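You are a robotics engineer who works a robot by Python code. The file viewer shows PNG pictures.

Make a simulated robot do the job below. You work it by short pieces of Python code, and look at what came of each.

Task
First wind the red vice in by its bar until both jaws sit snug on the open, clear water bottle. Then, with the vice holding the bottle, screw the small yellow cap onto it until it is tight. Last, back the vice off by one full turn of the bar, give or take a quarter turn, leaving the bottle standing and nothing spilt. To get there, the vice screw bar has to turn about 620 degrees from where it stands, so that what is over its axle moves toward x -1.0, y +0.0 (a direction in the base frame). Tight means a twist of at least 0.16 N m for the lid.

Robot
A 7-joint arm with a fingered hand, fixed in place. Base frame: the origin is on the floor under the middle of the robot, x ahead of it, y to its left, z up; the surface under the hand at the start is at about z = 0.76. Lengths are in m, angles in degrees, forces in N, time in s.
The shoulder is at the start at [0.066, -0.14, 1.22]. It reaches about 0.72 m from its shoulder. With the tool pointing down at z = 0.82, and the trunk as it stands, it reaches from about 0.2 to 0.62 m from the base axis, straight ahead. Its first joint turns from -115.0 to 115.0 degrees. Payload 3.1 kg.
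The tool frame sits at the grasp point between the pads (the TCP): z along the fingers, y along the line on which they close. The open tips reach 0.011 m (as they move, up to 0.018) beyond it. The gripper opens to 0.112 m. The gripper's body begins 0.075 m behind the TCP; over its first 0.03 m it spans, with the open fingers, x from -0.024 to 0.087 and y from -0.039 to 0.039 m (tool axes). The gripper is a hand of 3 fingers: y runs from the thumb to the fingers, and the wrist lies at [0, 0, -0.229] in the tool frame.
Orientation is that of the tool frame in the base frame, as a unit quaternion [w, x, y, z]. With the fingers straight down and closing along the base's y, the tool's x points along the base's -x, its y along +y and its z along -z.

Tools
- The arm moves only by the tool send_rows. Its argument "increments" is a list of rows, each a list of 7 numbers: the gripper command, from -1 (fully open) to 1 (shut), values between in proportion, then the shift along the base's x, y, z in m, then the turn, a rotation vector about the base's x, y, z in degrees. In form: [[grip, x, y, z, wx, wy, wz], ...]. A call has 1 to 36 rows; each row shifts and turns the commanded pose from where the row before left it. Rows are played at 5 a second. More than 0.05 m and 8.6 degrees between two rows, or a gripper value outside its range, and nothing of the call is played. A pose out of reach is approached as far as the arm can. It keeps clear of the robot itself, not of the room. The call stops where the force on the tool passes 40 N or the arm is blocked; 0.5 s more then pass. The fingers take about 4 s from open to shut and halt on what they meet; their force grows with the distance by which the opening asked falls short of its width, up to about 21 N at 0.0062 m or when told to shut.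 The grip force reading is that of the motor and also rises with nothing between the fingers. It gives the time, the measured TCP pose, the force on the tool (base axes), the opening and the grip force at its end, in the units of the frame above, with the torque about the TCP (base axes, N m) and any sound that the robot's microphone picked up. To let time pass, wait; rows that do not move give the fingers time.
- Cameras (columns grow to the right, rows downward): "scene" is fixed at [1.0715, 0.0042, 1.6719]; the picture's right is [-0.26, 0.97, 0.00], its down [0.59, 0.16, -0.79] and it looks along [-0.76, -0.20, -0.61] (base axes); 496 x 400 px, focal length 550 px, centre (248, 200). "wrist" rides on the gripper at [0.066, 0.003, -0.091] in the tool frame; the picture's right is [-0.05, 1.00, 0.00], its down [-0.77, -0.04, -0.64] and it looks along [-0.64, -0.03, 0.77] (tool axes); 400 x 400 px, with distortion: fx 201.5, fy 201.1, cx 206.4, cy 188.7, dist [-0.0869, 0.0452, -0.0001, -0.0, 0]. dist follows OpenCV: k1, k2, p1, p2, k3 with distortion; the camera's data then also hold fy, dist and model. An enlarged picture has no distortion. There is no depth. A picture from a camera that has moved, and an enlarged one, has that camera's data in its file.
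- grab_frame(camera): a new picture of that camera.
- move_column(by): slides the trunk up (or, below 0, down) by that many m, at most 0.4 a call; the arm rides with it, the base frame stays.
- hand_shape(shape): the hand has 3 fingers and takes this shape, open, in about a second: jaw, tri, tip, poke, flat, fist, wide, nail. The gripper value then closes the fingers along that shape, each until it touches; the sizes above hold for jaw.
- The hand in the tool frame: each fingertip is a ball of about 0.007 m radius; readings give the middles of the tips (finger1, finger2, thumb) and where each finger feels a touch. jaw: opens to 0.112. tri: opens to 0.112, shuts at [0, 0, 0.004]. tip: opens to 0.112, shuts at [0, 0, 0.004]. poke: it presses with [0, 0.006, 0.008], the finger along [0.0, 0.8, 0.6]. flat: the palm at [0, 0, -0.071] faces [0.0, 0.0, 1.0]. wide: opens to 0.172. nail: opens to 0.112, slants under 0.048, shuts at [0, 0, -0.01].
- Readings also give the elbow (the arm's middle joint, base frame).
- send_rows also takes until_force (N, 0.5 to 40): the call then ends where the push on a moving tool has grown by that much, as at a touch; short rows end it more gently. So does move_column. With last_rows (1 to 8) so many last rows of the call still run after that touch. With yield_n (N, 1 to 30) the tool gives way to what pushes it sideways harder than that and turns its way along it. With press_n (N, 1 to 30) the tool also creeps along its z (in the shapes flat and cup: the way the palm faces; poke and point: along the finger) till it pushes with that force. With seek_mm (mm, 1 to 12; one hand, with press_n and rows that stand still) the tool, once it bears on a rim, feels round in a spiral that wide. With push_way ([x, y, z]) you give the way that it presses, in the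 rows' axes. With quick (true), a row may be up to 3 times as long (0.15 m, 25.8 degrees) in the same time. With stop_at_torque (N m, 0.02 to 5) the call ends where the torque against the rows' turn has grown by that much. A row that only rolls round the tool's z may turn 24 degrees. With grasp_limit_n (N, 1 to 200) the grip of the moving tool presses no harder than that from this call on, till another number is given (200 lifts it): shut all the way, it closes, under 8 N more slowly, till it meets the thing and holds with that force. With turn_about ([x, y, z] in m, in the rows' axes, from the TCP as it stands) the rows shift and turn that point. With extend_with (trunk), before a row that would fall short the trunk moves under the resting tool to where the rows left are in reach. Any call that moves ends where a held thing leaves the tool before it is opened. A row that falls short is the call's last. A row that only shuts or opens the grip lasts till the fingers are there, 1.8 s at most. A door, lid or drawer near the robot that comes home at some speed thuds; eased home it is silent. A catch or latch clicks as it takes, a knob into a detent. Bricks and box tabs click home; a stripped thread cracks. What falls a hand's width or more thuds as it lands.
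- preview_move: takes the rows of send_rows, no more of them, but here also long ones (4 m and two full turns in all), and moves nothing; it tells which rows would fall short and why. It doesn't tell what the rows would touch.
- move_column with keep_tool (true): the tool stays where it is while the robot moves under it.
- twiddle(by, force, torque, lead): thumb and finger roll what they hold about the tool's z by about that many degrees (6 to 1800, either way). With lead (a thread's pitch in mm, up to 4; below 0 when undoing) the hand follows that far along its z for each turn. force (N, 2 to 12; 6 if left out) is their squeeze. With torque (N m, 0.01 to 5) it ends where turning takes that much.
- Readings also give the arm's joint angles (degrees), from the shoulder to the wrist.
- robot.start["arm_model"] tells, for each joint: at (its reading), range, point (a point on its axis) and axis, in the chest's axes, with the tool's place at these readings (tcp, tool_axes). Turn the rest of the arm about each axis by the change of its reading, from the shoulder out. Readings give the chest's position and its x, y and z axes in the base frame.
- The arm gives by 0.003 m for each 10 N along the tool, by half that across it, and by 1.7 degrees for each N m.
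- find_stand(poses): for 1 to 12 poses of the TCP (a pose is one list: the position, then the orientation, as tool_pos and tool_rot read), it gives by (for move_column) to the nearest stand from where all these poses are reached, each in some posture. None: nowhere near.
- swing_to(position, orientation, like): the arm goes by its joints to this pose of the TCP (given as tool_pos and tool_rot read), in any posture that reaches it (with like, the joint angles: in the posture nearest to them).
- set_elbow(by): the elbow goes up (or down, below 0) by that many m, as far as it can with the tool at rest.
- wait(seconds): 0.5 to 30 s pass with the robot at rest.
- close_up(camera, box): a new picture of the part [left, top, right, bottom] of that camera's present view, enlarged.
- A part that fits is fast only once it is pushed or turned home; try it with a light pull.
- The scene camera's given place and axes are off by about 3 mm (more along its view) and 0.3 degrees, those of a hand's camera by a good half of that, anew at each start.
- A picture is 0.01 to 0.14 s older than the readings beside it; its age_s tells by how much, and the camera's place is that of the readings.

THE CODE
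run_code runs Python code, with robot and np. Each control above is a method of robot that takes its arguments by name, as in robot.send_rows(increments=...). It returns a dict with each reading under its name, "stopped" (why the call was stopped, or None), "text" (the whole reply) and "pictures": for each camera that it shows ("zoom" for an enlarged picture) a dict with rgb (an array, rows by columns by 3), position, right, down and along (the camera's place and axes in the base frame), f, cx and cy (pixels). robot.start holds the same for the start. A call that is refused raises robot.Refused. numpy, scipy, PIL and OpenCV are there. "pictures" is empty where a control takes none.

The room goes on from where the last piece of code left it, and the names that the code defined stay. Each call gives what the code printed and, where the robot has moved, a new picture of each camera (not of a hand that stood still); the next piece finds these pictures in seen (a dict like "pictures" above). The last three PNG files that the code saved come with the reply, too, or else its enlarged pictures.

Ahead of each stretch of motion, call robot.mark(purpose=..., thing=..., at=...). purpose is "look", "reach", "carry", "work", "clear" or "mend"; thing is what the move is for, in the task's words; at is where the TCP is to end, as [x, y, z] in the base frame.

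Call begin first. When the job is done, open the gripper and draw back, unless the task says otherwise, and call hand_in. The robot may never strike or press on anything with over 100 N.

Request:
begin()

```text
The code runs in /workdir/runs/start0.
t: 0.0
tool_pos: [0.1887, -0.3705, 1.2028]
tool_rot: [0.0, 0.0, 1.0, 0.001]
ft_force: [0.9, 0.2, 0.1]
ft_torque: [0.02, 0.04, 0.0]
grip_width: 0.1119
finger_force: 0.0
shape: jaw
fingertips: [[0.01, 0.0622, 0.0053], [-0.0096, 0.0621, 0.0051], [0.0, -0.0627, 0.0042]]
joint angles: [87.4, -25.5, 0.6, 108.5, 0.0, 70.9, -152.0]
elbow: [0.083, -0.1715, 1.4748]
trunk travel left (down, up): [-0.817, 0.173]
chest position: [-0.0005, -0.0006, 1.2394]
chest axes: [[1.0, 0.0, 0.0004], [0.0, 1.0, 0.0011], [-0.0004, -0.0011, 1.0]]
at 0 s; pictures: scene, wrist
```

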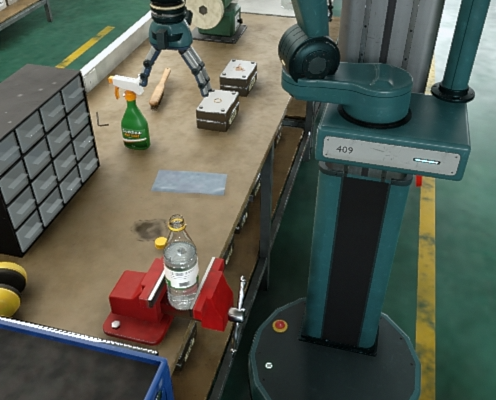

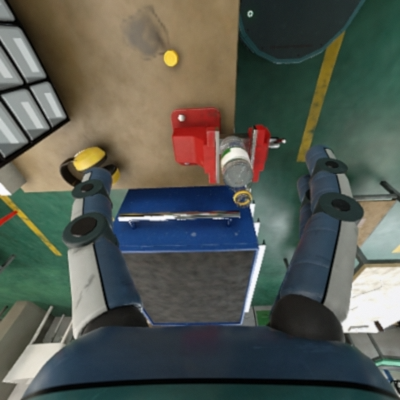

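```python
print(robot.start.keys())
for k,v in robot.start.items():
    if k not in('pictures',): print(k, v)
for c,p in robot.start['pictures'].items():
    print(c,{k:v for k,v in p.items() if k!='rgb'})
z1=robot.close_up(camera='scene',box=[90,200,270,380])
print(z1['text'])
z2=robot.close_up(camera='wrist',box=[150,90,310,220])
print(z2['text'])
z3=robot.close_up(camera='scene',box=[190,260,280,360])
```

```text
dict_keys(['stopped', 'text', 't', 'tool_pos', 'tool_rot', 'ft_force', 'ft_torque', 'grip_width', 'finger_force', 'shape', 'fingertips', 'joint angles', 'elbow', 'trunk travel left (down, up)', 'chest position', 'chest axes', 'pictures', 'arm_model'])
stopped None
text t: 0.0
tool_pos: [0.1887, -0.3705, 1.2028]
tool_rot: [0.0, 0.0, 1.0, 0.001]
ft_force: [0.9, 0.2, 0.1]
ft_torque: [0.02, 0.04, 0.0]
grip_width: 0.1119
finger_force: 0.0
shape: jaw
fingertips: [[0.01, 0.0622, 0.0053], [-0.0096, 0.0621, 0.0051], [0.0, -0.0627, 0.0042]]
joint angles: [87.4, -25.5, 0.6, 108.5, 0.0, 70.9, -152.0]
elbow: [0.083, -0.1715, 1.4748]
trunk travel left (down, up): [-0.817, 0.173]
chest position: [-0.0005, -0.0006, 1.2394]
chest axes: [[1.0, 0.0, 0.0004], [0.0, 1.0, 0.0011], [-0.0004, -0.0011, 1.0]]
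t 0.0
tool_pos [0.1887, -0.3705, 1.2028]
tool_rot [0.0, 0.0, 1.0, 0.001]
ft_force [0.9, 0.2, 0.1]
ft_torque [0.02, 0.04, 0.0]
grip_width 0.1119
finger_force 0.0
shape jaw
fingertips [[0.01, 0.0622, 0.0053], [-0.0096, 0.0621, 0.0051], [0.0, -0.0627, 0.0042]]
joint angles [87.4, -25.5, 0.6, 108.5, 0.0, 70.9, -152.0]
elbow [0.083, -0.1715, 1.4748]
trunk travel left (down, up) [-0.817, 0.173]
chest position [-0.0005, -0.0006, 1.2394]
chest axes [[1.0, 0.0, 0.0004], [0.0, 1.0, 0.0011], [-0.0004, -0.0011, 1.0]]
arm_model {'at': [87.41, -25.45, 0.57, 108.5, 0.0, 70.93, -151.96], 'range': [[-112.0, 112.0], [-135.0, 135.0], [-18.0, 155.0], [2.0, 147.0], [-164.0, 164.0], [-115.0, 115.0], [-172.0, 172.0]], 'point': [[0.0605, 0.0012, -0.0999], [0.0668, -0.1386, -0.0198], [0.0668, -0.1386, 0.0002], [0.0837, -0.1699, 0.2354], [0.1212, -0.2401, 0.2433], [0.1898, -0.3691, 0.1929], [0.1898, -0.3691, 0.1229]], 'axis': [[-0.0004, -0.0011, -1.0], [-0.0004, -0.0011, -1.0], [0.8826, 0.47, -0.0009], [0.8826, 0.47, -0.0009], [0.4441, -0.8346, -0.326], [0.8826, 0.4701, -0.0009], [-0.0005, -0.0011, -1.0]], 'slides': [False, False, False, False, False, False, False], 'tcp': [0.1897, -0.3693, -0.0358], 'tool_axes': [[-1.0, 0.0, 0.0005], [0.0, 1.0, -0.0011], [-0.0005, -0.0011, -1.0]]}
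scene {'position': array([1.0715, 0.0042, 1.6719]), 'right': array([-0.2566,  0.9665,  0.    ]), 'down': array([ 0.5923,  0.1572, -0.7903]), 'along': array([-0.7638, -0.2028, -0.6128]), 'f': 549.5, 'cx': 248.0, 'cy': 200.0, 'age_s': 0.068}
wrist {'position': array([ 0.1212, -0.3676,  1.294 ]), 'right': array([4.710e-02, 9.989e-01, 7.000e-04]), 'down': array([ 0.7708, -0.0368,  0.6359]), 'along': array([ 0.6352, -0.0294, -0.7718]), 'f': 201.5, 'cx': 206.4, 'cy': 188.7, 'fy': 201.1, 'dist': array([-0.0869,  0.0452, -0.0001, -0.    ,  0.    ]), 'model': 'radial', 'age_s': 0.037}
2.22 times; it has an f, cx and cy of its own
2.42 times; it has an f, cx and cy of its own
at 0 s; pictures: 002_zoom.png, 003_zoom.png, 004_zoom.png
```

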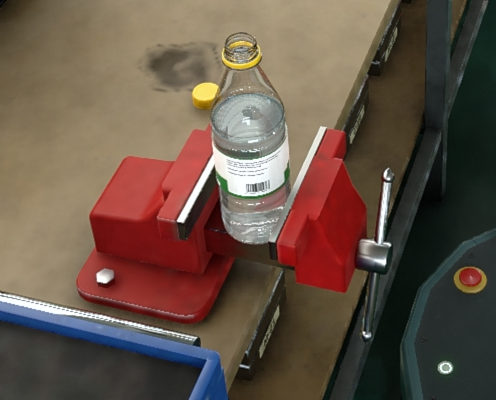

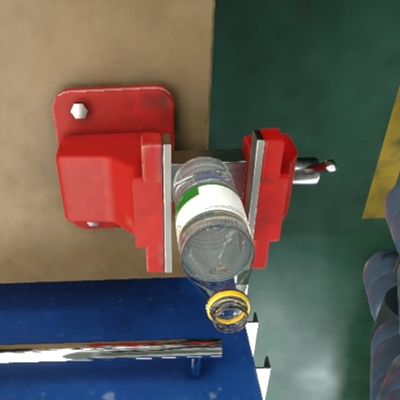

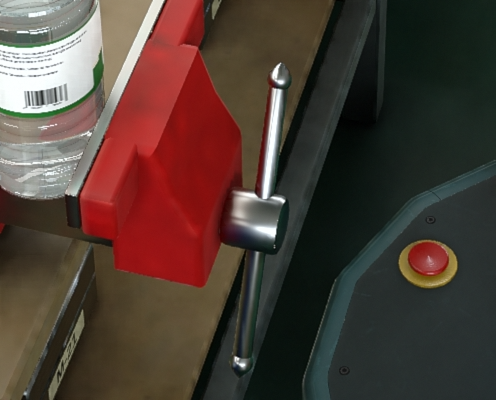

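```python
import cv2
from PIL import Image
from scipy.spatial.transform import Rotation as Rot
np.set_printoptions(precision=4,suppress=True)
def ray(p,u,v):
    if 'dist' in p and p['dist'] is not None:
        K=np.array([[p['f'],0,p['cx']],[0,p.get('fy',p['f']),p['cy']],[0,0,1]])
        x,y=cv2.undistortPoints(np.array([[[u,v]]],float),K,np.array(p['dist'],float))[0,0]
    else:
        x=(u-p['cx'])/p['f']; y=(v-p['cy'])/p.get('fy',p['f'])
    d=np.array(p['along'])+x*np.array(p['right'])+y*np.array(p['down'])
    return np.array(p['position']),d/np.linalg.norm(d)
def proj(p,P):
    d=np.array(P)-np.array(p['position'])
    z=d@np.array(p['along']); x=d@np.array(p['right'])/z; y=d@np.array(p['down'])/z
    if 'dist' in p and p['dist'] is not None:
        k1,k2,p1,p2,k3=p['dist']; r2=x*x+y*y; s=1+k1*r2+k2*r2*r2
        x,y=x*s+2*p1*x*y+p2*(r2+2*x*x),y*s+p1*(r2+2*y*y)+2*p2*x*y
    return np.array([p['cx']+p['f']*x,p['cy']+p.get('fy',p['f'])*y]).T
def tri(*obs):
    A=np.zeros((3,3));b=np.zeros(3);rs=[]
    for p,u,v in obs:
        o,d=ray(p,u,v);M=np.eye(3)-np.outer(d,d);A+=M;b+=M@o;rs.append((o,M))
    X=np.linalg.solve(A,b)
    return X,[round(float(np.linalg.norm(M@(X-o))),4) for o,M in rs]
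def onplane(p,u,v,val,ax=2):
    o,d=ray(p,u,v);return o+d*(val-o[ax])/d[ax]
def zoom(cam,box):
    return robot.close_up(camera=cam,box=box)['pictures']['zoom']
S1=z1['pictures']['zoom'];W1=z2['pictures']['zoom'];S2=z3['pictures']['zoom']
for p in (S1,W1,S2): print({k:v for k,v in p.items() if k!='rgb'})
W2=zoom('wrist',[240,110,300,170])
W3=zoom('wrist',[210,160,270,220])
S3=zoom('scene',[135,200,215,265])
```

```text
{'position': array([1.0715, 0.0042, 1.6719]), 'right': array([-0.2566,  0.9665,  0.    ]), 'down': array([ 0.5923,  0.1572, -0.7903]), 'along': array([-0.7638, -0.2028, -0.6128]), 'f': 1221.1, 'cx': 399.1, 'cy': 0.0, 'age_s': 0.068}
{'position': array([ 0.1212, -0.3676,  1.294 ]), 'right': array([0.0471, 0.9989, 0.0007]), 'down': array([ 0.7708, -0.0368,  0.6359]), 'along': array([ 0.6352, -0.0294, -0.7718]), 'f': 488.4, 'cx': 140.1, 'cy': 285.1, 'age_s': 0.037}
{'position': array([1.0715, 0.0042, 1.6719]), 'right': array([-0.2566,  0.9665,  0.    ]), 'down': array([ 0.5923,  0.1572, -0.7903]), 'along': array([-0.7638, -0.2028, -0.6128]), 'f': 2198.0, 'cx': 300.0, 'cy': -240.0, 'age_s': 0.068}
at 0 s; pictures: 005_zoom.png, 006_zoom.png, 007_zoom.png
```

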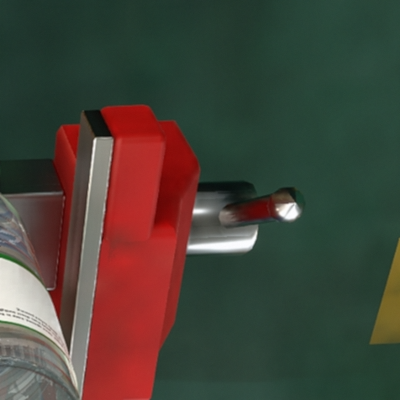

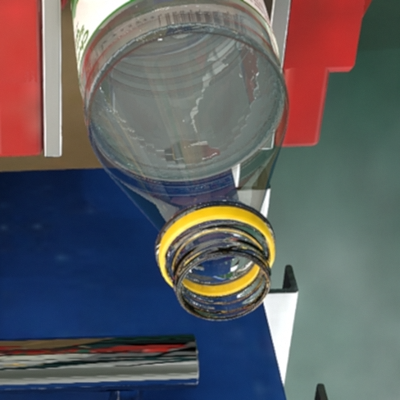

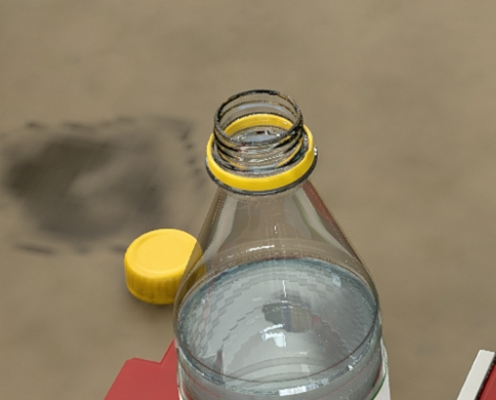

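```python
W4=zoom('wrist',[145,33,197,85])
print('bar top knob',tri((S2,280,76),(W2,288,205)))
print('bar top tip',tri((S2,281,63),(W2,291,208)))
print('bar at hub top',tri((S2,266,197),(W2,230,215)))
print('mouth',tri((S3,258,116),(W3,223,284)))
print('jaw mov far(-x) corner top',tri((S1,323,128),(W1,260,141)))
print('bolt',tri((S1,105,274),(W1,93,223)))
print('fixed jaw +x top corner',tri((S1,180,221),(W1,168,272)))
for p in (W2,W3,W4,S3): print({k:v for k,v in p.items() if k!='rgb'})
```

```text
bar top knob (array([ 0.331 , -0.2019,  0.877 ]), [0.0008, 0.0008])
bar top tip (array([ 0.3287, -0.2026,  0.8835]), [0.0002, 0.0002])
bar at hub top (array([ 0.3621, -0.2015,  0.8214]), [0.0004, 0.0004])
mouth (array([ 0.3676, -0.3146,  1.0378]), [0.0012, 0.0012])
jaw mov far(-x) corner top (array([ 0.2988, -0.2726,  0.8885]), [0.0009, 0.0009])
bolt (array([ 0.4365, -0.4407,  0.7904]), [0.0016, 0.0016])
fixed jaw +x top corner (array([ 0.4388, -0.3544,  0.889 ]), [0.0016, 0.0016])
{'position': array([ 0.1212, -0.3676,  1.294 ]), 'right': array([0.0471, 0.9989, 0.0007]), 'down': array([ 0.7708, -0.0368,  0.6359]), 'along': array([ 0.6352, -0.0294, -0.7718]), 'f': 1290.1, 'cx': -216.1, 'cy': 519.6, 'age_s': 0.037}
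{'position': array([ 0.1212, -0.3676,  1.294 ]), 'right': array([0.0471, 0.9989, 0.0007]), 'down': array([ 0.7708, -0.0368,  0.6359]), 'along': array([ 0.6352, -0.0294, -0.7718]), 'f': 1328.1, 'cx': -23.6, 'cy': 191.1, 'age_s': 0.037}
{'position': array([ 0.1212, -0.3676,  1.294 ]), 'right': array([0.0471, 0.9989, 0.0007]), 'down': array([ 0.7708, -0.0368,  0.6359]), 'along': array([ 0.6352, -0.0294, -0.7718]), 'f': 1431.1, 'cx': 461.1, 'cy': 1153.6, 'age_s': 0.037}
{'position': array([1.0715, 0.0042, 1.6719]), 'right': array([-0.2566,  0.9665,  0.    ]), 'down': array([ 0.5923,  0.1572, -0.7903]), 'along': array([-0.7638, -0.2028, -0.6128]), 'f': 3381.5, 'cx': 697.2, 'cy': 0.0, 'age_s': 0.068}
at 0 s; pictures: 008_zoom.png
```

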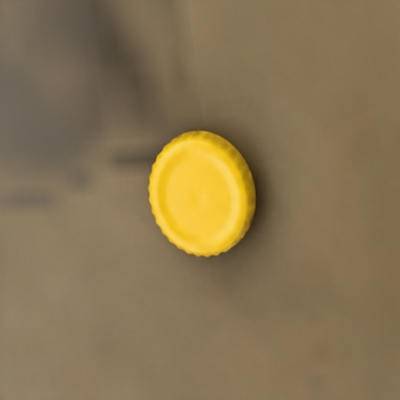

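```python
cap,e=tri((S3,163,253),(W4,198,196));print('cap top',cap,e)
for uv in[(149,196),(246,196),(198,136),(198,256)]: print(onplane(W4,*uv,cap[2]))
print(onplane(S3,124,257,cap[2]),onplane(S3,163,229,cap[2]),onplane(S3,161,279,cap[2]))
# side height of the cap
Pf=onplane(S3,161,279,cap[2]);print(onplane(S3,164,304,Pf[0],0))
yb=-0.2017
top=onplane(S2,280,76,yb,1);bot=onplane(S2,241,365,yb,1)
print(top,bot,np.linalg.norm(top-bot),(top+bot)/2, np.degrees(np.arctan2(top[0]-bot[0],top[2]-bot[2])))
print('tips',onplane(S2,281,63,yb,1),onplane(S2,240,377,yb,1))
print('hub end ctr',[onplane(S2,281,225,y,1) for y in(-0.195,-0.19,-0.185)])
print('hub W2',[onplane(W2,*uv,0.81) for uv in[(200,182),(250,181),(190,254),(250,253),(258,220)]])
print('bar dia', np.linalg.norm(onplane(S2,262,140,yb,1)-S2['position'])*19/2198)
# the mouth
m=np.array([0.3676,-0.3146,1.0378])
print([onplane(W3,*uv,m[2]) for uv in[(175,284),(271,284),(223,321),(223,248)]])
print([onplane(S3,*uv,m[2]) for uv in[(214,118),(302,116),(258,90),(258,144)]])
# jaws
print('jaws',[onplane(W1,*uv,0.8887) for uv in[(164,145),(171,145),(171,272),(257,141),(265,141),(243,270)]])
print('bench edge',[onplane(W1,*uv,0.76) for uv in[(215,5),(210,145)]])
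W5=zoom('wrist',[200,110,290,200])
S4=zoom('scene',[140,240,250,340])
```

```text
cap top [ 0.1694 -0.4504  0.7794] [0.0019, 0.0019]
[ 0.1681 -0.4633  0.7794]
[ 0.1695 -0.4342  0.7794]
[ 0.1542 -0.4462  0.7794]
[ 0.1841 -0.4511  0.7794]
[ 0.1758 -0.4663  0.7794] [ 0.1564 -0.4577  0.7794] [ 0.1839 -0.4474  0.7794]
[ 0.1839 -0.4476  0.7661]
[ 0.3347 -0.2017  0.8805] [ 0.4122 -0.2017  0.7501] 0.15168263826156866 [ 0.3735 -0.2017  0.8153] -30.73682503039503
tips [ 0.3327 -0.2017  0.8876] [ 0.4145 -0.2017  0.7432]
hub end ctr [array([ 0.359 , -0.195 ,  0.7985]), array([ 0.3769, -0.19  ,  0.8204]), array([ 0.3948, -0.185 ,  0.8424])]
hub W2 [array([ 0.3527, -0.2116,  0.81  ]), array([ 0.3532, -0.1917,  0.81  ]), array([ 0.3847, -0.2107,  0.81  ]), array([ 0.3854, -0.1858,  0.81  ]), array([ 0.3705, -0.1853,  0.81  ])]
bar dia 0.009392911500815598
[array([ 0.3665, -0.3262,  1.0378]), array([ 0.3677, -0.3008,  1.0378]), array([ 0.381 , -0.3125,  1.0378]), array([ 0.3542, -0.3144,  1.0378])]
[array([ 0.372 , -0.3279,  1.0378]), array([ 0.3645, -0.3033,  1.0378]), array([ 0.3565, -0.3201,  1.0378]), array([ 0.3797, -0.3113,  1.0378])]
jaws [array([ 0.2981, -0.3548,  0.8887]), array([ 0.2984, -0.3488,  0.8887]), array([ 0.4385, -0.3497,  0.8887]), array([ 0.2983, -0.2744,  0.8887]), array([ 0.2986, -0.2675,  0.8887]), array([ 0.4394, -0.2743,  0.8887])]
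bench edge [array([ 0.2154, -0.2995,  0.76  ]), array([ 0.3567, -0.2981,  0.76  ])]
at 0 s; pictures: 009_zoom.png, 010_zoom.png
```

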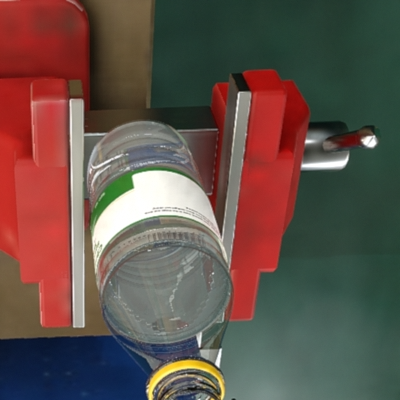

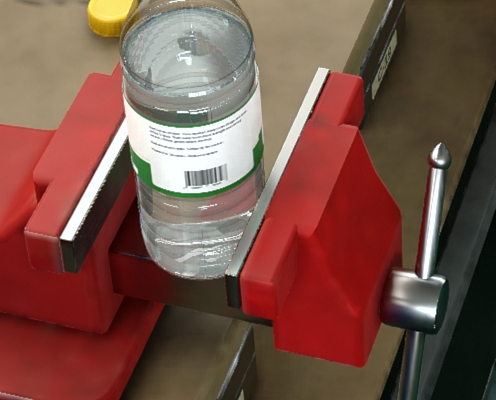

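```python
H1=zoom('scene',[120,0,240,105])
am=robot.start['arm_model']
q0=np.array(am['at']);PT=np.array(am['point']);AX=np.array(am['axis']);RG=np.array(am['range'])
AX=AX/np.linalg.norm(AX,axis=1)[:,None]
T0=np.array(am['tcp']);R0=np.array(am['tool_axes']).T
def fk(q,chest=np.array([-0.0005,-0.0006,1.2394]),pts=False):
    R=np.eye(3);t=np.zeros(3);P=[]
    for i in range(7):
        P.append(R@PT[i]+t+chest)
        Ri=Rot.from_rotvec(AX[i]*np.radians(q[i]-q0[i])).as_matrix()
        t=t+R@(PT[i]-Ri@PT[i]);R=R@Ri
    if pts: return np.array(P+[R@T0+t+chest])
    return R@T0+t+chest,R@R0
print(fk(q0,pts=True))
def q2R(q): return Rot.from_quat([q[1],q[2],q[3],q[0]]).as_matrix()
def R2q(R):
    x,y,z,w=Rot.from_matrix(R).as_quat();return [float(w),float(x),float(y),float(z)]
print([m for m in dir(robot) if not m.startswith('_')])
img=Image.fromarray(robot.start['pictures']['scene']['rgb']).resize((1240,1000),Image.LANCZOS);img.save('big.png')
Image.fromarray(H1['rgb']).resize((992,800),Image.LANCZOS).save('hand.png')
```

```text
[[ 0.06    0.0006  1.1395]
 [ 0.0663 -0.1392  1.2196]
 [ 0.0663 -0.1392  1.2396]
 [ 0.0832 -0.1705  1.4748]
 [ 0.1207 -0.2407  1.4827]
 [ 0.1893 -0.3697  1.4323]
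 [ 0.1893 -0.3697  1.3623]
 [ 0.1892 -0.3699  1.2036]]
['Refused', 'start']
at 0 s; pictures: big.png, hand.png
```

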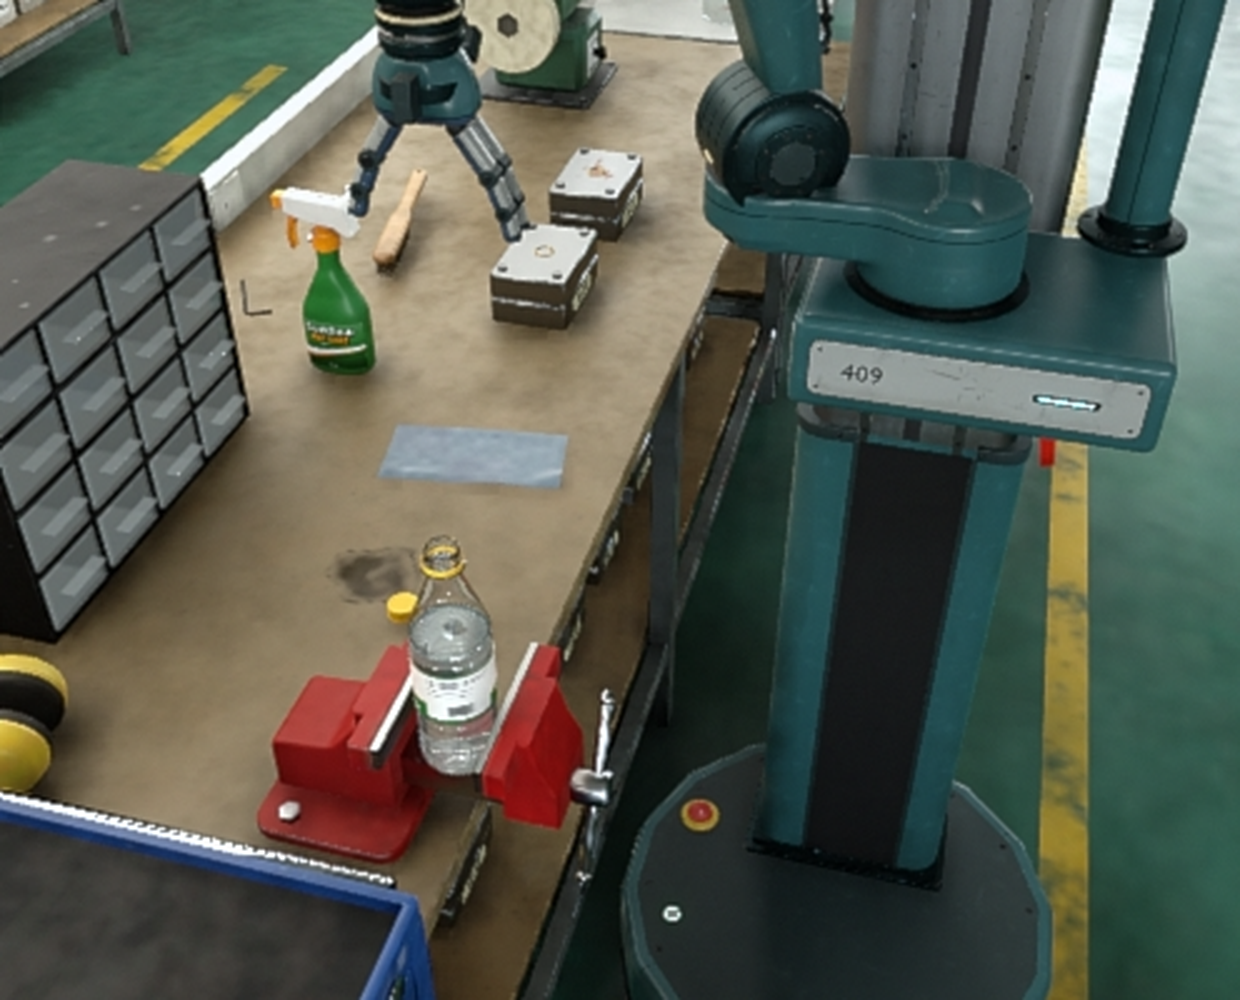

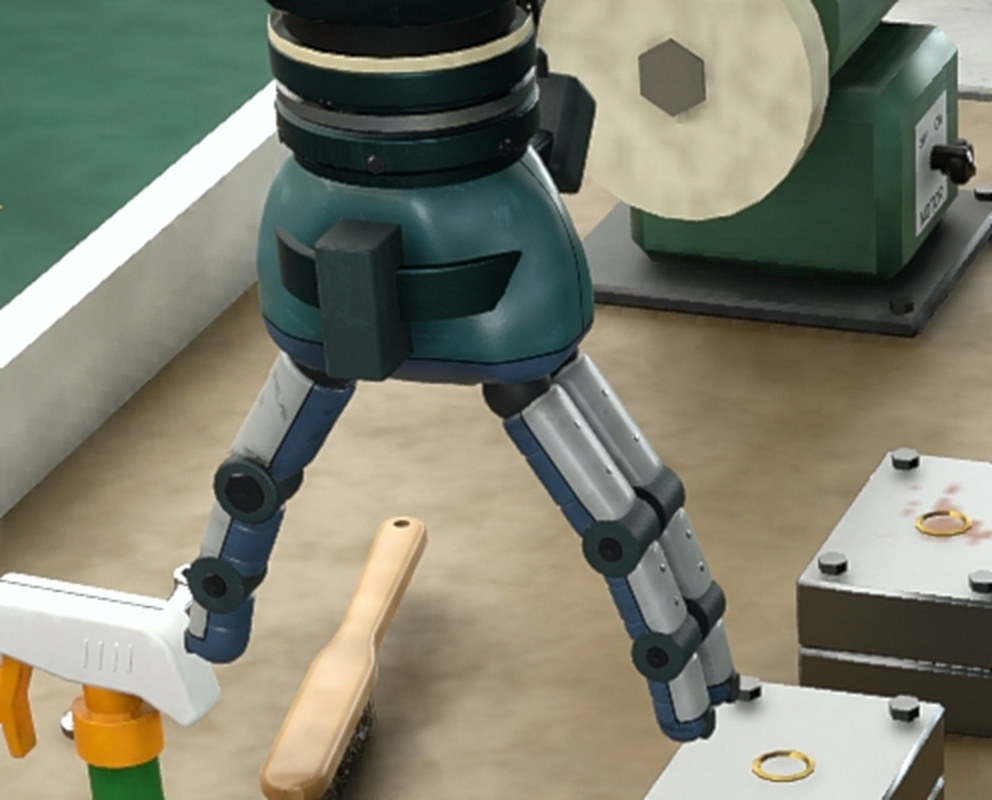

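```python
from scipy.optimize import least_squares
Rdown=np.array([[-1,0,0],[0,1,0],[0,0,-1.]]).T
def Rv(roll=0,tilt=90):
    return Rot.from_euler('x',-tilt,degrees=True).as_matrix()@Rdown@Rot.from_euler('z',roll,degrees=True).as_matrix()
C=np.array([0.3695,-0.202,0.809])
for roll in (0,90,-90,180):
    R=Rv(roll)
    poses=[list(C+0.06*np.array([np.sin(a),0,np.cos(a)]))+R2q(R) for a in np.radians(np.arange(0,360,60))]
    poses+=[list(C+[0,0.07,0.06])+R2q(R)]
    print(roll,R[:,0],robot.find_stand(poses=poses)['text'])
    poses+=[[0.169,-0.45,0.775]+R2q(Rdown),[0.368,-0.317,1.08]+R2q(Rdown)]
    print('  all',robot.find_stand(poses=poses)['text'])
def ik(P,R,qi,dz=0,w=0.0005):
    ch=np.array([-0.0005,-0.0006,1.2394+dz])
    def f(q):
        p,r=fk(q,ch)
        return np.r_[(p-P)*100,Rot.from_matrix(r@R.T).as_rotvec()*20,(q-qi)*w]
    s=least_squares(f,np.clip(qi,RG[:,0]+.01,RG[:,1]-.01),bounds=(RG[:,0],RG[:,1]))
    return s.x,np.linalg.norm(s.fun[:6])
```

```text
0 [-1.  0.  0.] by: -0.4
  all by: -0.2
90 [-0.  0. -1.] by: -0.4
  all by: -0.2
-90 [-0. -0.  1.] by: -0.4
  all by: -0.2
180 [ 1.  0. -0.] by: -0.4
  all by: -0.2
at 0 s; pictures: scene, wrist
```

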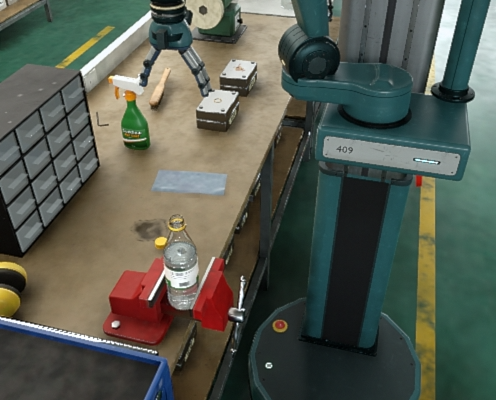

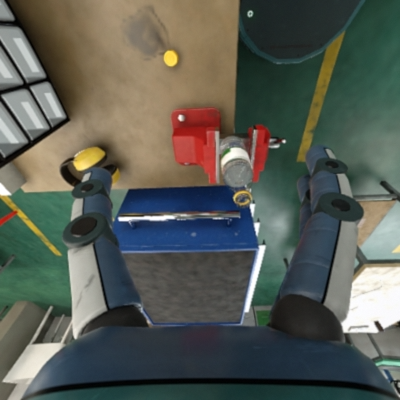

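```python
from scipy.spatial.transform import Slerp
def interp(P0,Ra,P1,Rb,n):
    s=Slerp([0,1],Rot.from_matrix([Ra,Rb]))
    return [(np.array(P0)+(np.array(P1)-P0)*t,s(t).as_matrix()) for t in np.linspace(0,1,n+1)[1:]]
np.set_printoptions(precision=1,suppress=True,linewidth=150)
for dz in(-0.2,-0.25,-0.3):
  for roll in (0,-90):
    print('dz',dz,'roll',roll)
    q=q0.copy()
    Ps=np.array([0.1887,-0.3705,1.2028+dz])
    for P,R in interp(Ps,Rdown,C+[0,0.06,0.06],Rv(roll),20):
        q,e=ik(P,R,q,dz)
    print(' pre',q,round(e,3))
    for a in np.radians(np.arange(0,-361,-30)):
        q,e=ik(C+0.06*np.array([np.sin(a),0,np.cos(a)]),Rv(roll),q,dz)
        if round(np.degrees(a))%90==0: print('  ',round(np.degrees(a)),q,round(e,3))
  for P in([0.169,-0.45,0.775],[0.368,-0.317,1.09],[0.368,-0.317,1.04]):
    q,e=ik(np.array(P),Rdown,q0,dz);print(' down',P,q,round(e,3))
np.set_printoptions(precision=4,suppress=True,linewidth=150)
```

```text
dz -0.2 roll 0
 pre [ 41.4 -82.5  68.4 109.9 -48.9  91.1  -1.3] 0.0
   0 [ 49.5 -80.7  67.8 114.3 -58.8  88.8   1.8] 0.0
   -90 [ 49.5 -89.4  82.6 113.5 -51.2  79.7  12.5] 0.0
   -180 [ 44.8 -75.5  96.8  87.9 -59.4  87.5   4.1] 0.0
   -270 [ 46.  -71.   84.2  88.3 -65.2  93.1  -6.8] 0.0
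   -360 [ 53.5 -85.   68.1 111.6 -58.5  90.1  -0.2] 0.0
dz -0.2 roll -90
 pre [ 18.7 -55.2  67.5 123.4 -54.   83.5 -81.1] 0.0
   0 [ 27.9 -54.2  67.8 126.4 -64.4  83.7 -77.2] 0.0
   -90 [ 26.1 -61.5  86.1 124.1 -58.5  73.  -64.6] 0.0
   -180 [ 26.6 -52.4  97.   97.5 -65.   83.7 -76.8] 0.0
   -270 [ 28.6 -49.3  82.4  99.5 -69.3  89.3 -88.2] 0.0
   -360 [ 31.6 -59.2  67.6 124.7 -62.9  84.3 -79. ] 0.0
 down [0.169, -0.45, 0.775] [  93.1  -23.7   44.7  105.3    0.1   30.1 -159.5] 0.0
 down [0.368, -0.317, 1.09] [  61.4  -22.4   13.6   70.2    0.1   96.3 -129. ] 0.0
 down [0.368, -0.317, 1.04] [  63.8  -25.8   12.3   84.6    0.1   83.2 -128. ] 0.0
dz -0.25 roll 0
 pre [ 39.6 -80.6  56.2 118.8 -49.1  93.2  -3.7] 0.0
   0 [ 47.7 -78.8  55.5 123.3 -58.9  90.6  -1.1] 0.0
   -90 [ 48.9 -88.7  70.4 124.9 -51.1  80.2  11.9] 0.0
   -180 [ 45.5 -76.3  84.5 101.6 -59.3  86.8   5.3] 0.0
   -270 [ 45.5 -70.5  72.3  99.7 -65.3  93.3  -7.3] 0.0
   -360 [ 51.5 -82.9  55.9 120.7 -58.7  91.7  -2.9] 0.0
dz -0.25 roll -90
 pre [ 19.2 -55.9  54.6 131.3 -53.5  86.4 -85.2] 0.0
   0 [ 28.4 -54.8  54.6 134.6 -63.9  85.9 -81.8] 0.0
   -90 [ 27.9 -64.   73.5 135.2 -57.4  73.5 -66.2] 0.0
   -180 [ 28.6 -55.2  84.9 110.6 -64.3  83.  -76. ] 0.0
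   -270 [ 29.6 -50.7  70.5 109.7 -68.9  89.8 -89.7] 0.0
   -360 [ 32.1 -59.9  54.6 132.7 -62.4  86.6 -83.6] 0.0
 down [0.169, -0.45, 0.775] [  92.6  -22.9   35.8  106.     0.1   38.3 -159.7] 0.0
 down [0.368, -0.317, 1.09] [  56.8  -15.8   19.2   48.3    0.1  112.5 -131. ] 0.0
 down [0.368, -0.317, 1.04] [  61.4  -22.4   13.6   70.2    0.1   96.3 -129. ] 0.0
dz -0.3 roll 0
 pre [ 35.9 -76.5  43.5 126.6 -49.8  96.4  -7.5] 0.0
   0 [ 44.  -74.6  42.4 131.  -59.6  93.3  -5.7] 0.0
   -90 [ 45.9 -85.7  57.5 135.5 -51.   81.7  10.1] 0.0
   -180 [ 44.  -74.6  72.5 113.9 -59.6  86.7   5.5] 0.0
   -270 [ 43.2 -67.7  60.4 109.5 -65.8  94.1  -9.2] 0.0
   -360 [ 47.7 -78.7  43.  128.6 -59.2  94.3  -7.2] 0.0
dz -0.3 roll -90
 pre [ 19.6 -56.5  41.1 136.7 -53.2  91.2 -91.7] 0.0
   0 [ 28.6 -55.2  40.5 140.3 -63.5  89.6 -89.2] 0.0
   -90 [ 31.  -68.2  59.1 143.5 -55.   76.5 -71.6] 0.0
   -180 [ 31.8 -59.5  72.6 120.6 -62.9  83.8 -78.2] 0.0
   -270 [ 31.9 -53.7  58.8 116.7 -68.3  91.6 -94.2] 0.0
   -360 [ 34.1 -62.5  41.  137.2 -61.6  90.8 -91.5] 0.0
 down [0.169, -0.45, 0.775] [  92.   -22.1   28.1  104.2    0.1   47.8 -159.9] 0.0
 down [0.368, -0.317, 1.09] [  46.    -0.    15.4   44.1    0.1  115.  -135.9] 2.585
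 down [0.368, -0.317, 1.04] [  56.8  -15.8   19.2   48.3    0.1  112.5 -131. ] 0.0
at 0 s; pictures: none, as the robot has not moved
```

```python
last=robot.start
def pose(r=None):
    r=r or last
    return np.array(r['tool_pos'],float),q2R(r['tool_rot'])
def mkrows(path,grip,start=None):
    P,R=start or pose()
    rows=[]
    for i,(P1,R1) in enumerate(path):
        g=grip[i] if hasattr(grip,'__len__') else grip
        rows.append([float(g)]+[float(v) for v in (np.array(P1)-P)]+[float(v) for v in Rot.from_matrix(R1@R.T).as_rotvec(degrees=True)])
        P,R=np.array(P1),R1
    return rows
def bez(pts,t):
    pts=[np.array(p,float) for p in pts]
    while len(pts)>1: pts=[a+(b-a)*t for a,b in zip(pts[:-1],pts[1:])]
    return pts[0]
def ease(t): return 0.5*t+0.5*(3*t*t-2*t**3)
def curve(pts,Ra,Rb,n,r0=0,r1=1):
    s=Slerp([0,1],Rot.from_matrix([Ra,Rb]))
    return [(bez(pts,ease(t)),s(ease(float(np.clip((t-r0)/(r1-r0),0,1)))).as_matrix()) for t in np.linspace(0,1,n+1)[1:]]
def send(rows,**k):
    global last
    last=robot.send_rows(increments=rows,**k);print(last['text']);return last
RV=Rv(0)
def cp(a,r=0.06,y=-0.2): return np.array([C[0]+r*np.sin(np.radians(a)),y,C[2]+r*np.cos(np.radians(a))])
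pre=cp(3,y=-0.155)
robot.mark(purpose='reach',thing='vice screw bar',at=[float(v) for v in cp(3)])
last=robot.move_column(by=-0.22);print(last['text'])
P,R=pose()
path=curve([P,[0.21,-0.2,P[2]],[0.36,-0.09,0.89],pre],R,RV,20,0,0.9)
rows=mkrows(path,1)
print(np.abs(np.array(rows)).max(0))
print(robot.preview_move(increments=rows)['text'])
```

```text
t: 3.0
tool_pos: [0.189, -0.3726, 0.9837]
tool_rot: [0.001, 0.0, 1.0, 0.001]
ft_force: [-0.3, 0.1, -0.1]
ft_torque: [0.0, -0.02, -0.02]
grip_width: 0.1119
finger_force: 0.0
shape: jaw
fingertips: [[0.01, 0.0622, 0.0053], [-0.0096, 0.0621, 0.0051], [0.0, -0.0627, 0.0042]]
joint angles: [87.3, -25.3, 0.5, 108.3, 0.0, 71.2, -152.0]
elbow: [0.0841, -0.1703, 1.2567]
trunk travel left (down, up): [-0.597, 0.393]
chest position: [0.0003, -0.0008, 1.0202]
chest axes: [[1.0, 0.0, 0.0004], [0.0, 1.0, 0.001], [-0.0004, -0.001, 1.0]]
[1.     0.0156 0.0227 0.0098 6.2425 0.0062 0.0062]
every row is in reach
fingertips at the last pose, as now bent (base frame): [[0.363, -0.158, 0.807], [0.383, -0.158, 0.807], [0.373, -0.157, 0.932]]
at 3 s; pictures: scene, wrist
```

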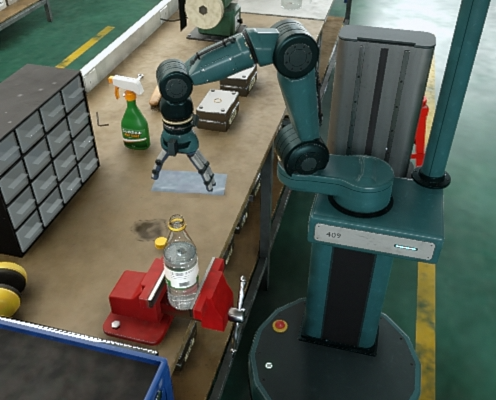

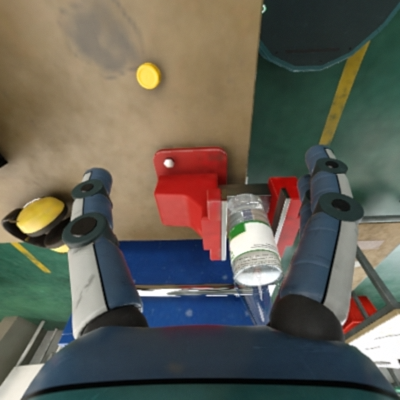

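```python
W6=zoom('wrist',[120,48,176,104])
W7=zoom('wrist',[200,175,310,290])
S5=zoom('scene',[140,250,220,320])
# clearance of the open fingers along the path
for (Pp,Rp) in path[::2]:
    print(Pp, Pp+Rp@[0,-0.07,0.01], Pp+Rp@[0,0.07,0.01], Pp+Rp@[0.087,0,-0.09])
```

```text
[ 0.1911 -0.3579  0.9835] [ 0.1911 -0.4283  0.9769] [ 0.1911 -0.2885  0.9701] [ 0.1039 -0.3536  1.0732]
[ 0.1996 -0.3203  0.9808] [ 0.1996 -0.3909  0.984 ] [ 0.1997 -0.2533  0.9579] [ 0.1125 -0.3035  1.069 ]
[ 0.2155 -0.2761  0.9735] [ 0.2155 -0.3451  0.9891] [ 0.2156 -0.2143  0.9392] [ 0.1284 -0.244   1.0574]
[ 0.2391 -0.2313  0.9609] [ 0.2391 -0.2957  0.9901] [ 0.2392 -0.1777  0.9148] [ 0.152  -0.1829  1.0366]
[ 0.2684 -0.1914  0.9438] [ 0.2683 -0.248   0.9862] [ 0.2684 -0.1489  0.8873] [ 0.1813 -0.1278  1.0074]
[ 0.2994 -0.1608  0.9244] [ 0.2994 -0.207   0.9779] [ 0.2995 -0.1314  0.8601] [ 0.2124 -0.0851  0.9729]
[ 0.3279 -0.1422  0.9054] [ 0.3279 -0.1767  0.9671] [ 0.328  -0.1265  0.8365] [ 0.2409 -0.0583  0.9376]
[ 0.3502 -0.1361  0.8894] [ 0.3502 -0.1591  0.9562] [ 0.3502 -0.1328  0.8187] [ 0.2631 -0.0477  0.9063]
[ 0.3644 -0.1401  0.8778] [ 0.3644 -0.1537  0.9472] [ 0.3644 -0.1466  0.8074] [ 0.2774 -0.0503  0.8824]
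[ 0.3712 -0.1498  0.8709] [ 0.3712 -0.1598  0.9409] [ 0.3712 -0.1598  0.8009] [ 0.2842 -0.0598  0.8709]
at 3 s; pictures: 024_zoom.png, 025_zoom.png, 026_zoom.png
```

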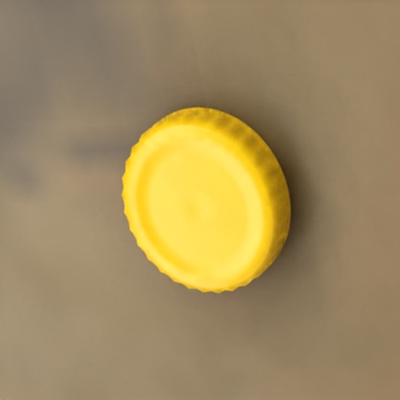

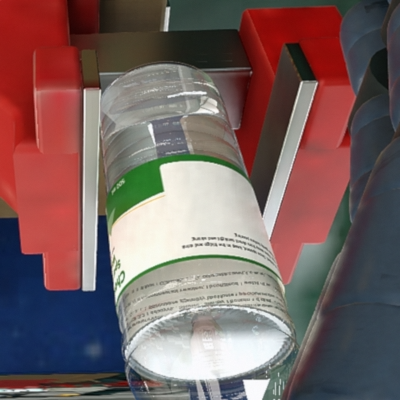

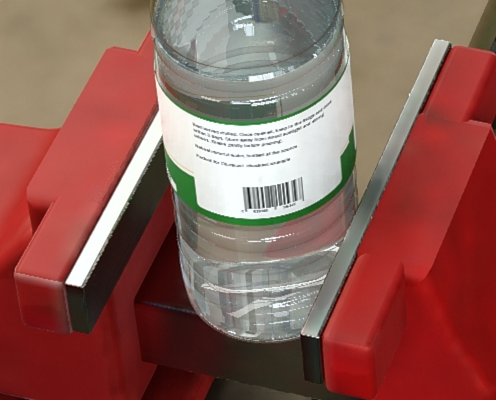

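```python
print('cap',tri((S3,163,253),(W4,198,196),(W6,195,208)),tri((W4,198,196),(W6,195,208)))
print('jaw',tri((W5,238,91),(W7,301,81)),tri((W5,84,99),(W7,100,88)),tri((W5,84,327),(W7,95,290)))
r=send(rows)
```

```text
cap (array([ 0.1697, -0.4499,  0.7796]), [0.0022, 0.0016, 0.0008]) (array([ 0.1684, -0.4471,  0.7874]), [0.0003, 0.0003])
jaw (array([ 0.2981, -0.2746,  0.8878]), [0.0007, 0.0007]) (array([ 0.2985, -0.3494,  0.8876]), [0.0008, 0.0008]) (array([ 0.4396, -0.3499,  0.8876]), [0.0004, 0.0004])
t: 8.2
tool_pos: [0.3733, -0.1535, 0.8695]
tool_rot: [0.0, -0.001, -0.706, 0.708]
ft_force: [0.3, -0.5, -0.5]
ft_torque: [-0.02, 0.01, -0.02]
grip_width: 0.0
finger_force: 3.1
shape: jaw
fingertips: [[0.0096, 0.0005, 0.0031], [-0.0094, 0.0003, 0.0032], [0.0002, -0.0033, 0.0024]]
joint angles: [53.5, -92.8, 65.5, 105.6, -51.0, 95.8, -6.7]
elbow: [0.317, 0.0346, 1.0882]
joints allow a turn about the tool's z of: [200.0, -180.0]
trunk travel left (down, up): [-0.597, 0.393]
chest position: [0.0002, 0.0007, 1.0202]
chest axes: [[1.0, 0.0, -0.0011], [0.0, 1.0, -0.0006], [0.0011, 0.0006, 1.0]]
at 8 s; pictures: scene, wrist
```

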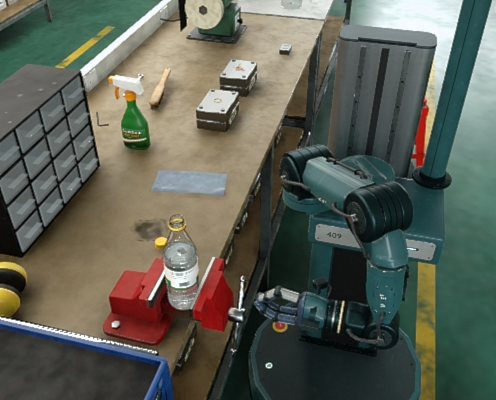

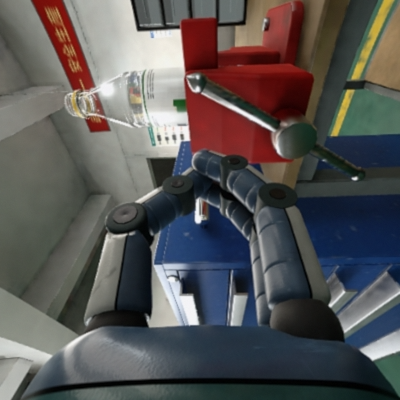

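```python
Wa=seen['wrist'];P,R=pose()
def intool(p,u,v,x):
    o,d=ray(p,u,v);o=R.T@(o-P);d=R.T@d
    return o+d*(x-o[0])/d[0]
print('thumb',[intool(Wa,*uv,0.008) for uv in[(127,214),(178,183)]])
print('finger',[intool(Wa,*uv,0.018) for uv in[(278,193),(234,160)]])
W8=zoom('wrist',[175,25,375,225])
W9=zoom('wrist',[260,105,330,175])
S6=zoom('scene',[210,260,330,360])
```

```text
thumb [array([ 0.008 , -0.0318, -0.035 ]), array([ 0.008 , -0.0127, -0.0154])]
finger [array([ 0.018 ,  0.0276, -0.0365]), array([ 0.018 ,  0.0141, -0.0127])]
at 8 s; pictures: 029_zoom.png, 030_zoom.png, 031_zoom.png
```

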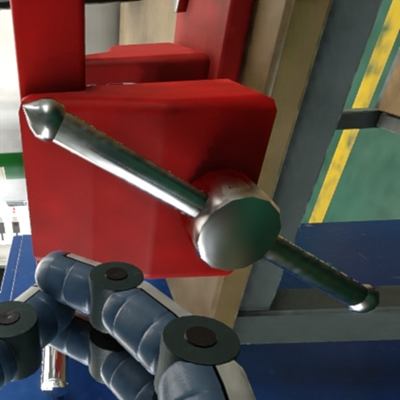

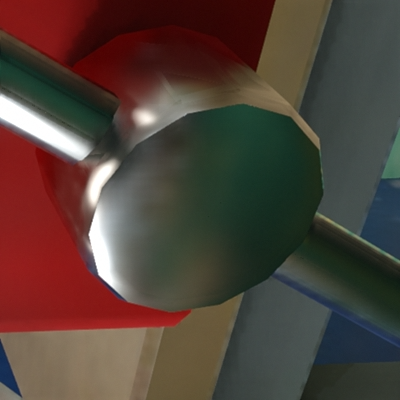

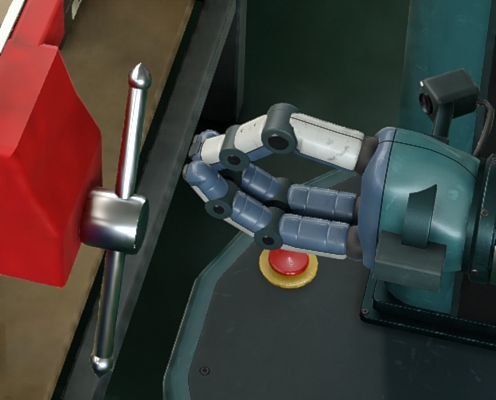

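```python
k1=tri((S2,280,77),(W2,288,205),(W8,45,119));k2=tri((S2,241,364),(W8,363,298))
print(k1,k2,(k1[0]+k2[0])/2,np.linalg.norm(k1[0]-k2[0]))
print('knob wrist only',tri((W2,288,205),(W8,45,119)))
print('hub end',tri((S2,281,225),(W9,207,207)), tri((W2,253,217),(W9,207,207)))
print('jaw lower +x corner',tri((S2,207,286),(W8,230,275)))
for y in(-0.2,-0.202,-0.204):
    a=onplane(W8,45,119,y,1);b=onplane(W8,363,298,y,1);print(y,a,b,(a+b)/2,np.linalg.norm(a-b),np.degrees(np.arctan2(a[0]-b[0],a[2]-b[2])))
print('hub end on plane',[onplane(W9,207,207,y,1) for y in(-0.188,-0.19,-0.192)])
print('hub root',onplane(S2,230,187,0.3695-0.011,0),onplane(S2,220,243,0.3695+0.011,0))
print('fingertips in S6',[proj(S6,P+R@np.array(t)) for t in last['fingertips']])
```

```text
(array([ 0.3322, -0.2014,  0.8745]), [0.0023, 0.0012, 0.0023]) (array([ 0.408 , -0.2012,  0.742 ]), [0.0029, 0.0029]) [ 0.3701 -0.2013  0.8083] 0.15265736916774578
knob wrist only (array([ 0.3332, -0.1993,  0.8726]), [0.0002, 0.0002])
hub end (array([ 0.3695, -0.1909,  0.8076]), [0.0029, 0.0029]) (array([ 0.3702, -0.1866,  0.8071]), [0.0003, 0.0003])
jaw lower +x corner (array([ 0.405 , -0.2192,  0.7937]), [0.0029, 0.0029])
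-0.2 [ 0.3335 -0.2     0.8728] [ 0.41   -0.2     0.7397] [ 0.3718 -0.2     0.8062] 0.15345567092694423 -29.89286148401863
-0.202 [ 0.3339 -0.202   0.8729] [ 0.4115 -0.202   0.7379] [ 0.3727 -0.202   0.8054] 0.15567644764079283 -29.892861484018663
-0.204 [ 0.3343 -0.204   0.873 ] [ 0.413  -0.204   0.7361] [ 0.3737 -0.204   0.8045] 0.15789722435464146 -29.892861484018656
hub end on plane [array([ 0.3706, -0.188 ,  0.8064]), array([ 0.3716, -0.19  ,  0.8054]), array([ 0.3726, -0.192 ,  0.8045])]
hub root [ 0.3585 -0.2218  0.8189] [ 0.3805 -0.221   0.8014]
fingertips in S6 [array([214.1035, 152.0973]), array([204.4018, 180.6816]), array([210.9819, 161.2271])]
at 8 s; pictures: none, as the robot has not moved
```

```python
C=np.array([0.370,-0.200,0.8075])
def yy(a): return -0.200+0.004*min(0,a+8)/360
robot.mark(purpose='work',thing='vice screw bar',at=[float(v) for v in cp(-190,y=yy(-190))])
P,R=pose()
path=[(cp(3,y=-0.165),RV),(cp(3,y=-0.18),RV),(cp(2,y=-0.192),RV),(cp(0,y=-0.199),RV),(cp(-4,y=-0.2),RV),(cp(-9,y=-0.2),RV),(cp(-15,y=-0.2),RV)]
path+=[(cp(a,y=yy(a)),RV) for a in np.linspace(-22,-190,15)]
rows=mkrows(path,1)
pv=robot.preview_move(increments=rows)['text'];print(pv)
if pv.startswith('every'): r=send(rows)
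S7=zoom('scene',[150,245,290,358])
```

```text
every row is in reach
fingertips at the last pose, as now bent (base frame): [[0.37, -0.204, 0.748], [0.39, -0.204, 0.747], [0.38, -0.203, 0.751]]
t: 13.1
tool_pos: [0.3805, -0.2023, 0.7488]
tool_rot: [-0.003, 0.001, 0.709, -0.706]
ft_force: [-1.1, -0.2, -0.5]
ft_torque: [0.05, 0.0, 0.0]
grip_width: 0.0
finger_force: 2.8
shape: jaw
fingertips: [[0.0101, -0.0003, 0.0034], [-0.0101, 0.0013, 0.0042], [-0.0001, -0.0064, 0.0023]]
touch: [-, [-0.0117, -0.0006, 0.0025], -]
joint angles: [54.4, -84.8, 92.3, 85.4, -59.4, 91.0, -2.0]
elbow: [0.3441, 0.003, 0.9753]
joints allow a turn about the tool's z of: [200.0, -190.0]
trunk travel left (down, up): [-0.597, 0.393]
chest position: [0.0016, 0.0005, 1.0181]
chest axes: [[1.0, 0.0001, -0.001], [-0.0001, 1.0, -0.0003], [0.001, 0.0003, 1.0]]
at 13 s; pictures: scene, wrist, 034_zoom.png
```

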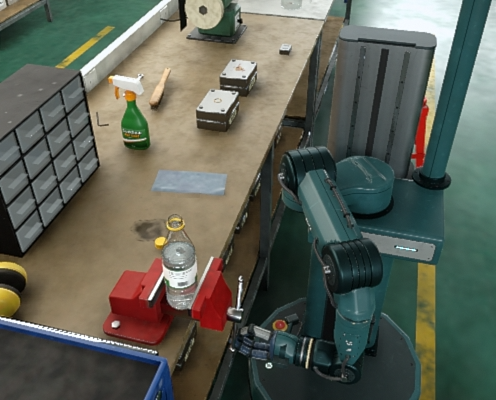

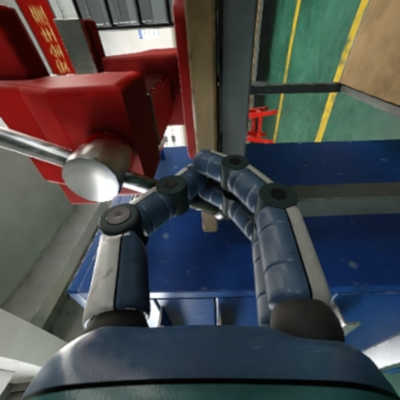

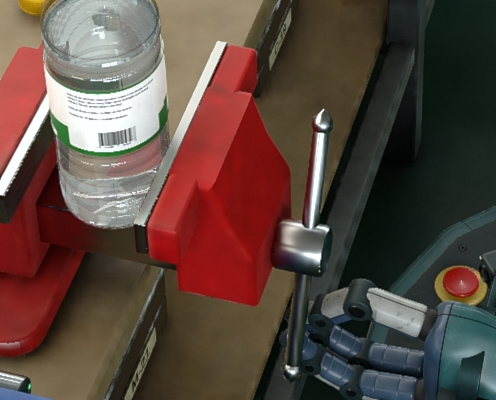

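```python
def shift(A,B,box):
    a=cv2.cvtColor(A['rgb'],cv2.COLOR_RGB2GRAY).astype(np.float32);b=cv2.cvtColor(B['rgb'],cv2.COLOR_RGB2GRAY).astype(np.float32)
    l,t,r_,bt=box;m=cv2.matchTemplate(b,a[t:bt,l:r_],cv2.TM_CCOEFF_NORMED)
    _,mx,_,(x,y)=cv2.minMaxLoc(m)
    def sub(a,b,c): return 0.5*(a-c)/(a-2*b+c)
    try: dx=sub(m[y,x-1],m[y,x],m[y,x+1]);dy=sub(m[y-1,x],m[y,x],m[y+1,x])
    except Exception: dx=dy=0
    return round(float(x+dx-l),2),round(float(y+dy-t),2),round(mx,3)
def jawstate():
    Z=zoom('scene',[140,250,220,320])
    Pj=np.array([0.439,-0.274,0.888]);g=(proj(S5,Pj+[0,0.001,0])-proj(S5,Pj))
    sj=shift(S5,Z,(303,290,380,385));sb=shift(S5,Z,(215,110,330,215))
    print('jaw',sj,'mm',sj[0]/g[0],'bottle',sb,'mm',sb[0]/g[0])
    return Z
Z=jawstate()
```

```text
jaw (-8.51, -1.67, 0.972) mm -2.9234568503853886 bottle (-8.24, -1.79, 0.969) mm -2.83070322528503
at 13 s; pictures: 036_zoom.png
```

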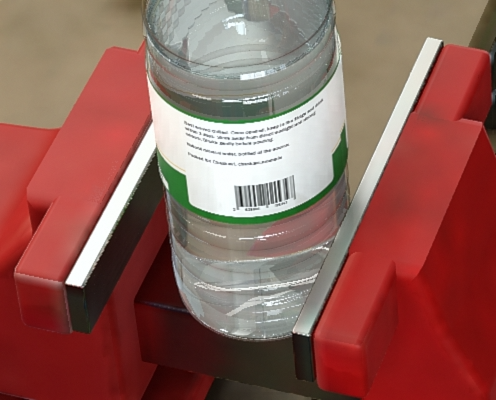

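```python
def yy(a): return -0.200+0.006*min(0,a+8)/360
robot.mark(purpose='work',thing='vice screw bar',at=[float(v) for v in cp(-565,y=yy(-565))])
path=[(cp(a,y=yy(a)),RV) for a in np.linspace(-190,-565,30)[1:]]
rows=mkrows(path,1)
pv=robot.preview_move(increments=rows)['text'];print(pv)
if pv.startswith('every'): r=send(rows)
Z=jawstate()
S7=zoom('scene',[150,245,290,358])
```

```text
every row is in reach
fingertips at the last pose, as now bent (base frame): [[0.385, -0.212, 0.752], [0.405, -0.212, 0.751], [0.395, -0.21, 0.758]]
t: 19.4
tool_pos: [0.3962, -0.2084, 0.7512]
tool_rot: [-0.001, 0.001, -0.706, 0.709]
ft_force: [0.2, -0.3, -1.1]
ft_torque: [-0.03, -0.01, -0.02]
grip_width: 0.0056
finger_force: 21.1
shape: jaw
fingertips: [[0.0101, -0.0049, -0.0002], [-0.0097, -0.0047, 0.0007], [0.0003, -0.0068, -0.0021]]
joint angles: [56.5, -84.7, 92.3, 81.7, -62.2, 93.0, -5.2]
elbow: [0.3408, -0.0057, 0.9748]
joints allow a turn about the tool's z of: [200.0, -180.0]
trunk travel left (down, up): [-0.597, 0.393]
chest position: [0.0014, 0.0005, 1.0162]
chest axes: [[1.0, 0.0001, -0.0014], [-0.0001, 1.0, -0.0002], [0.0014, 0.0002, 1.0]]
jaw (-26.64, -5.64, 0.956) mm -9.151691009902086 bottle (-11.88, -2.34, 0.96) mm -4.081159504415796
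at 19 s; pictures: scene, wrist, 039_zoom.png, 040_zoom.png
```

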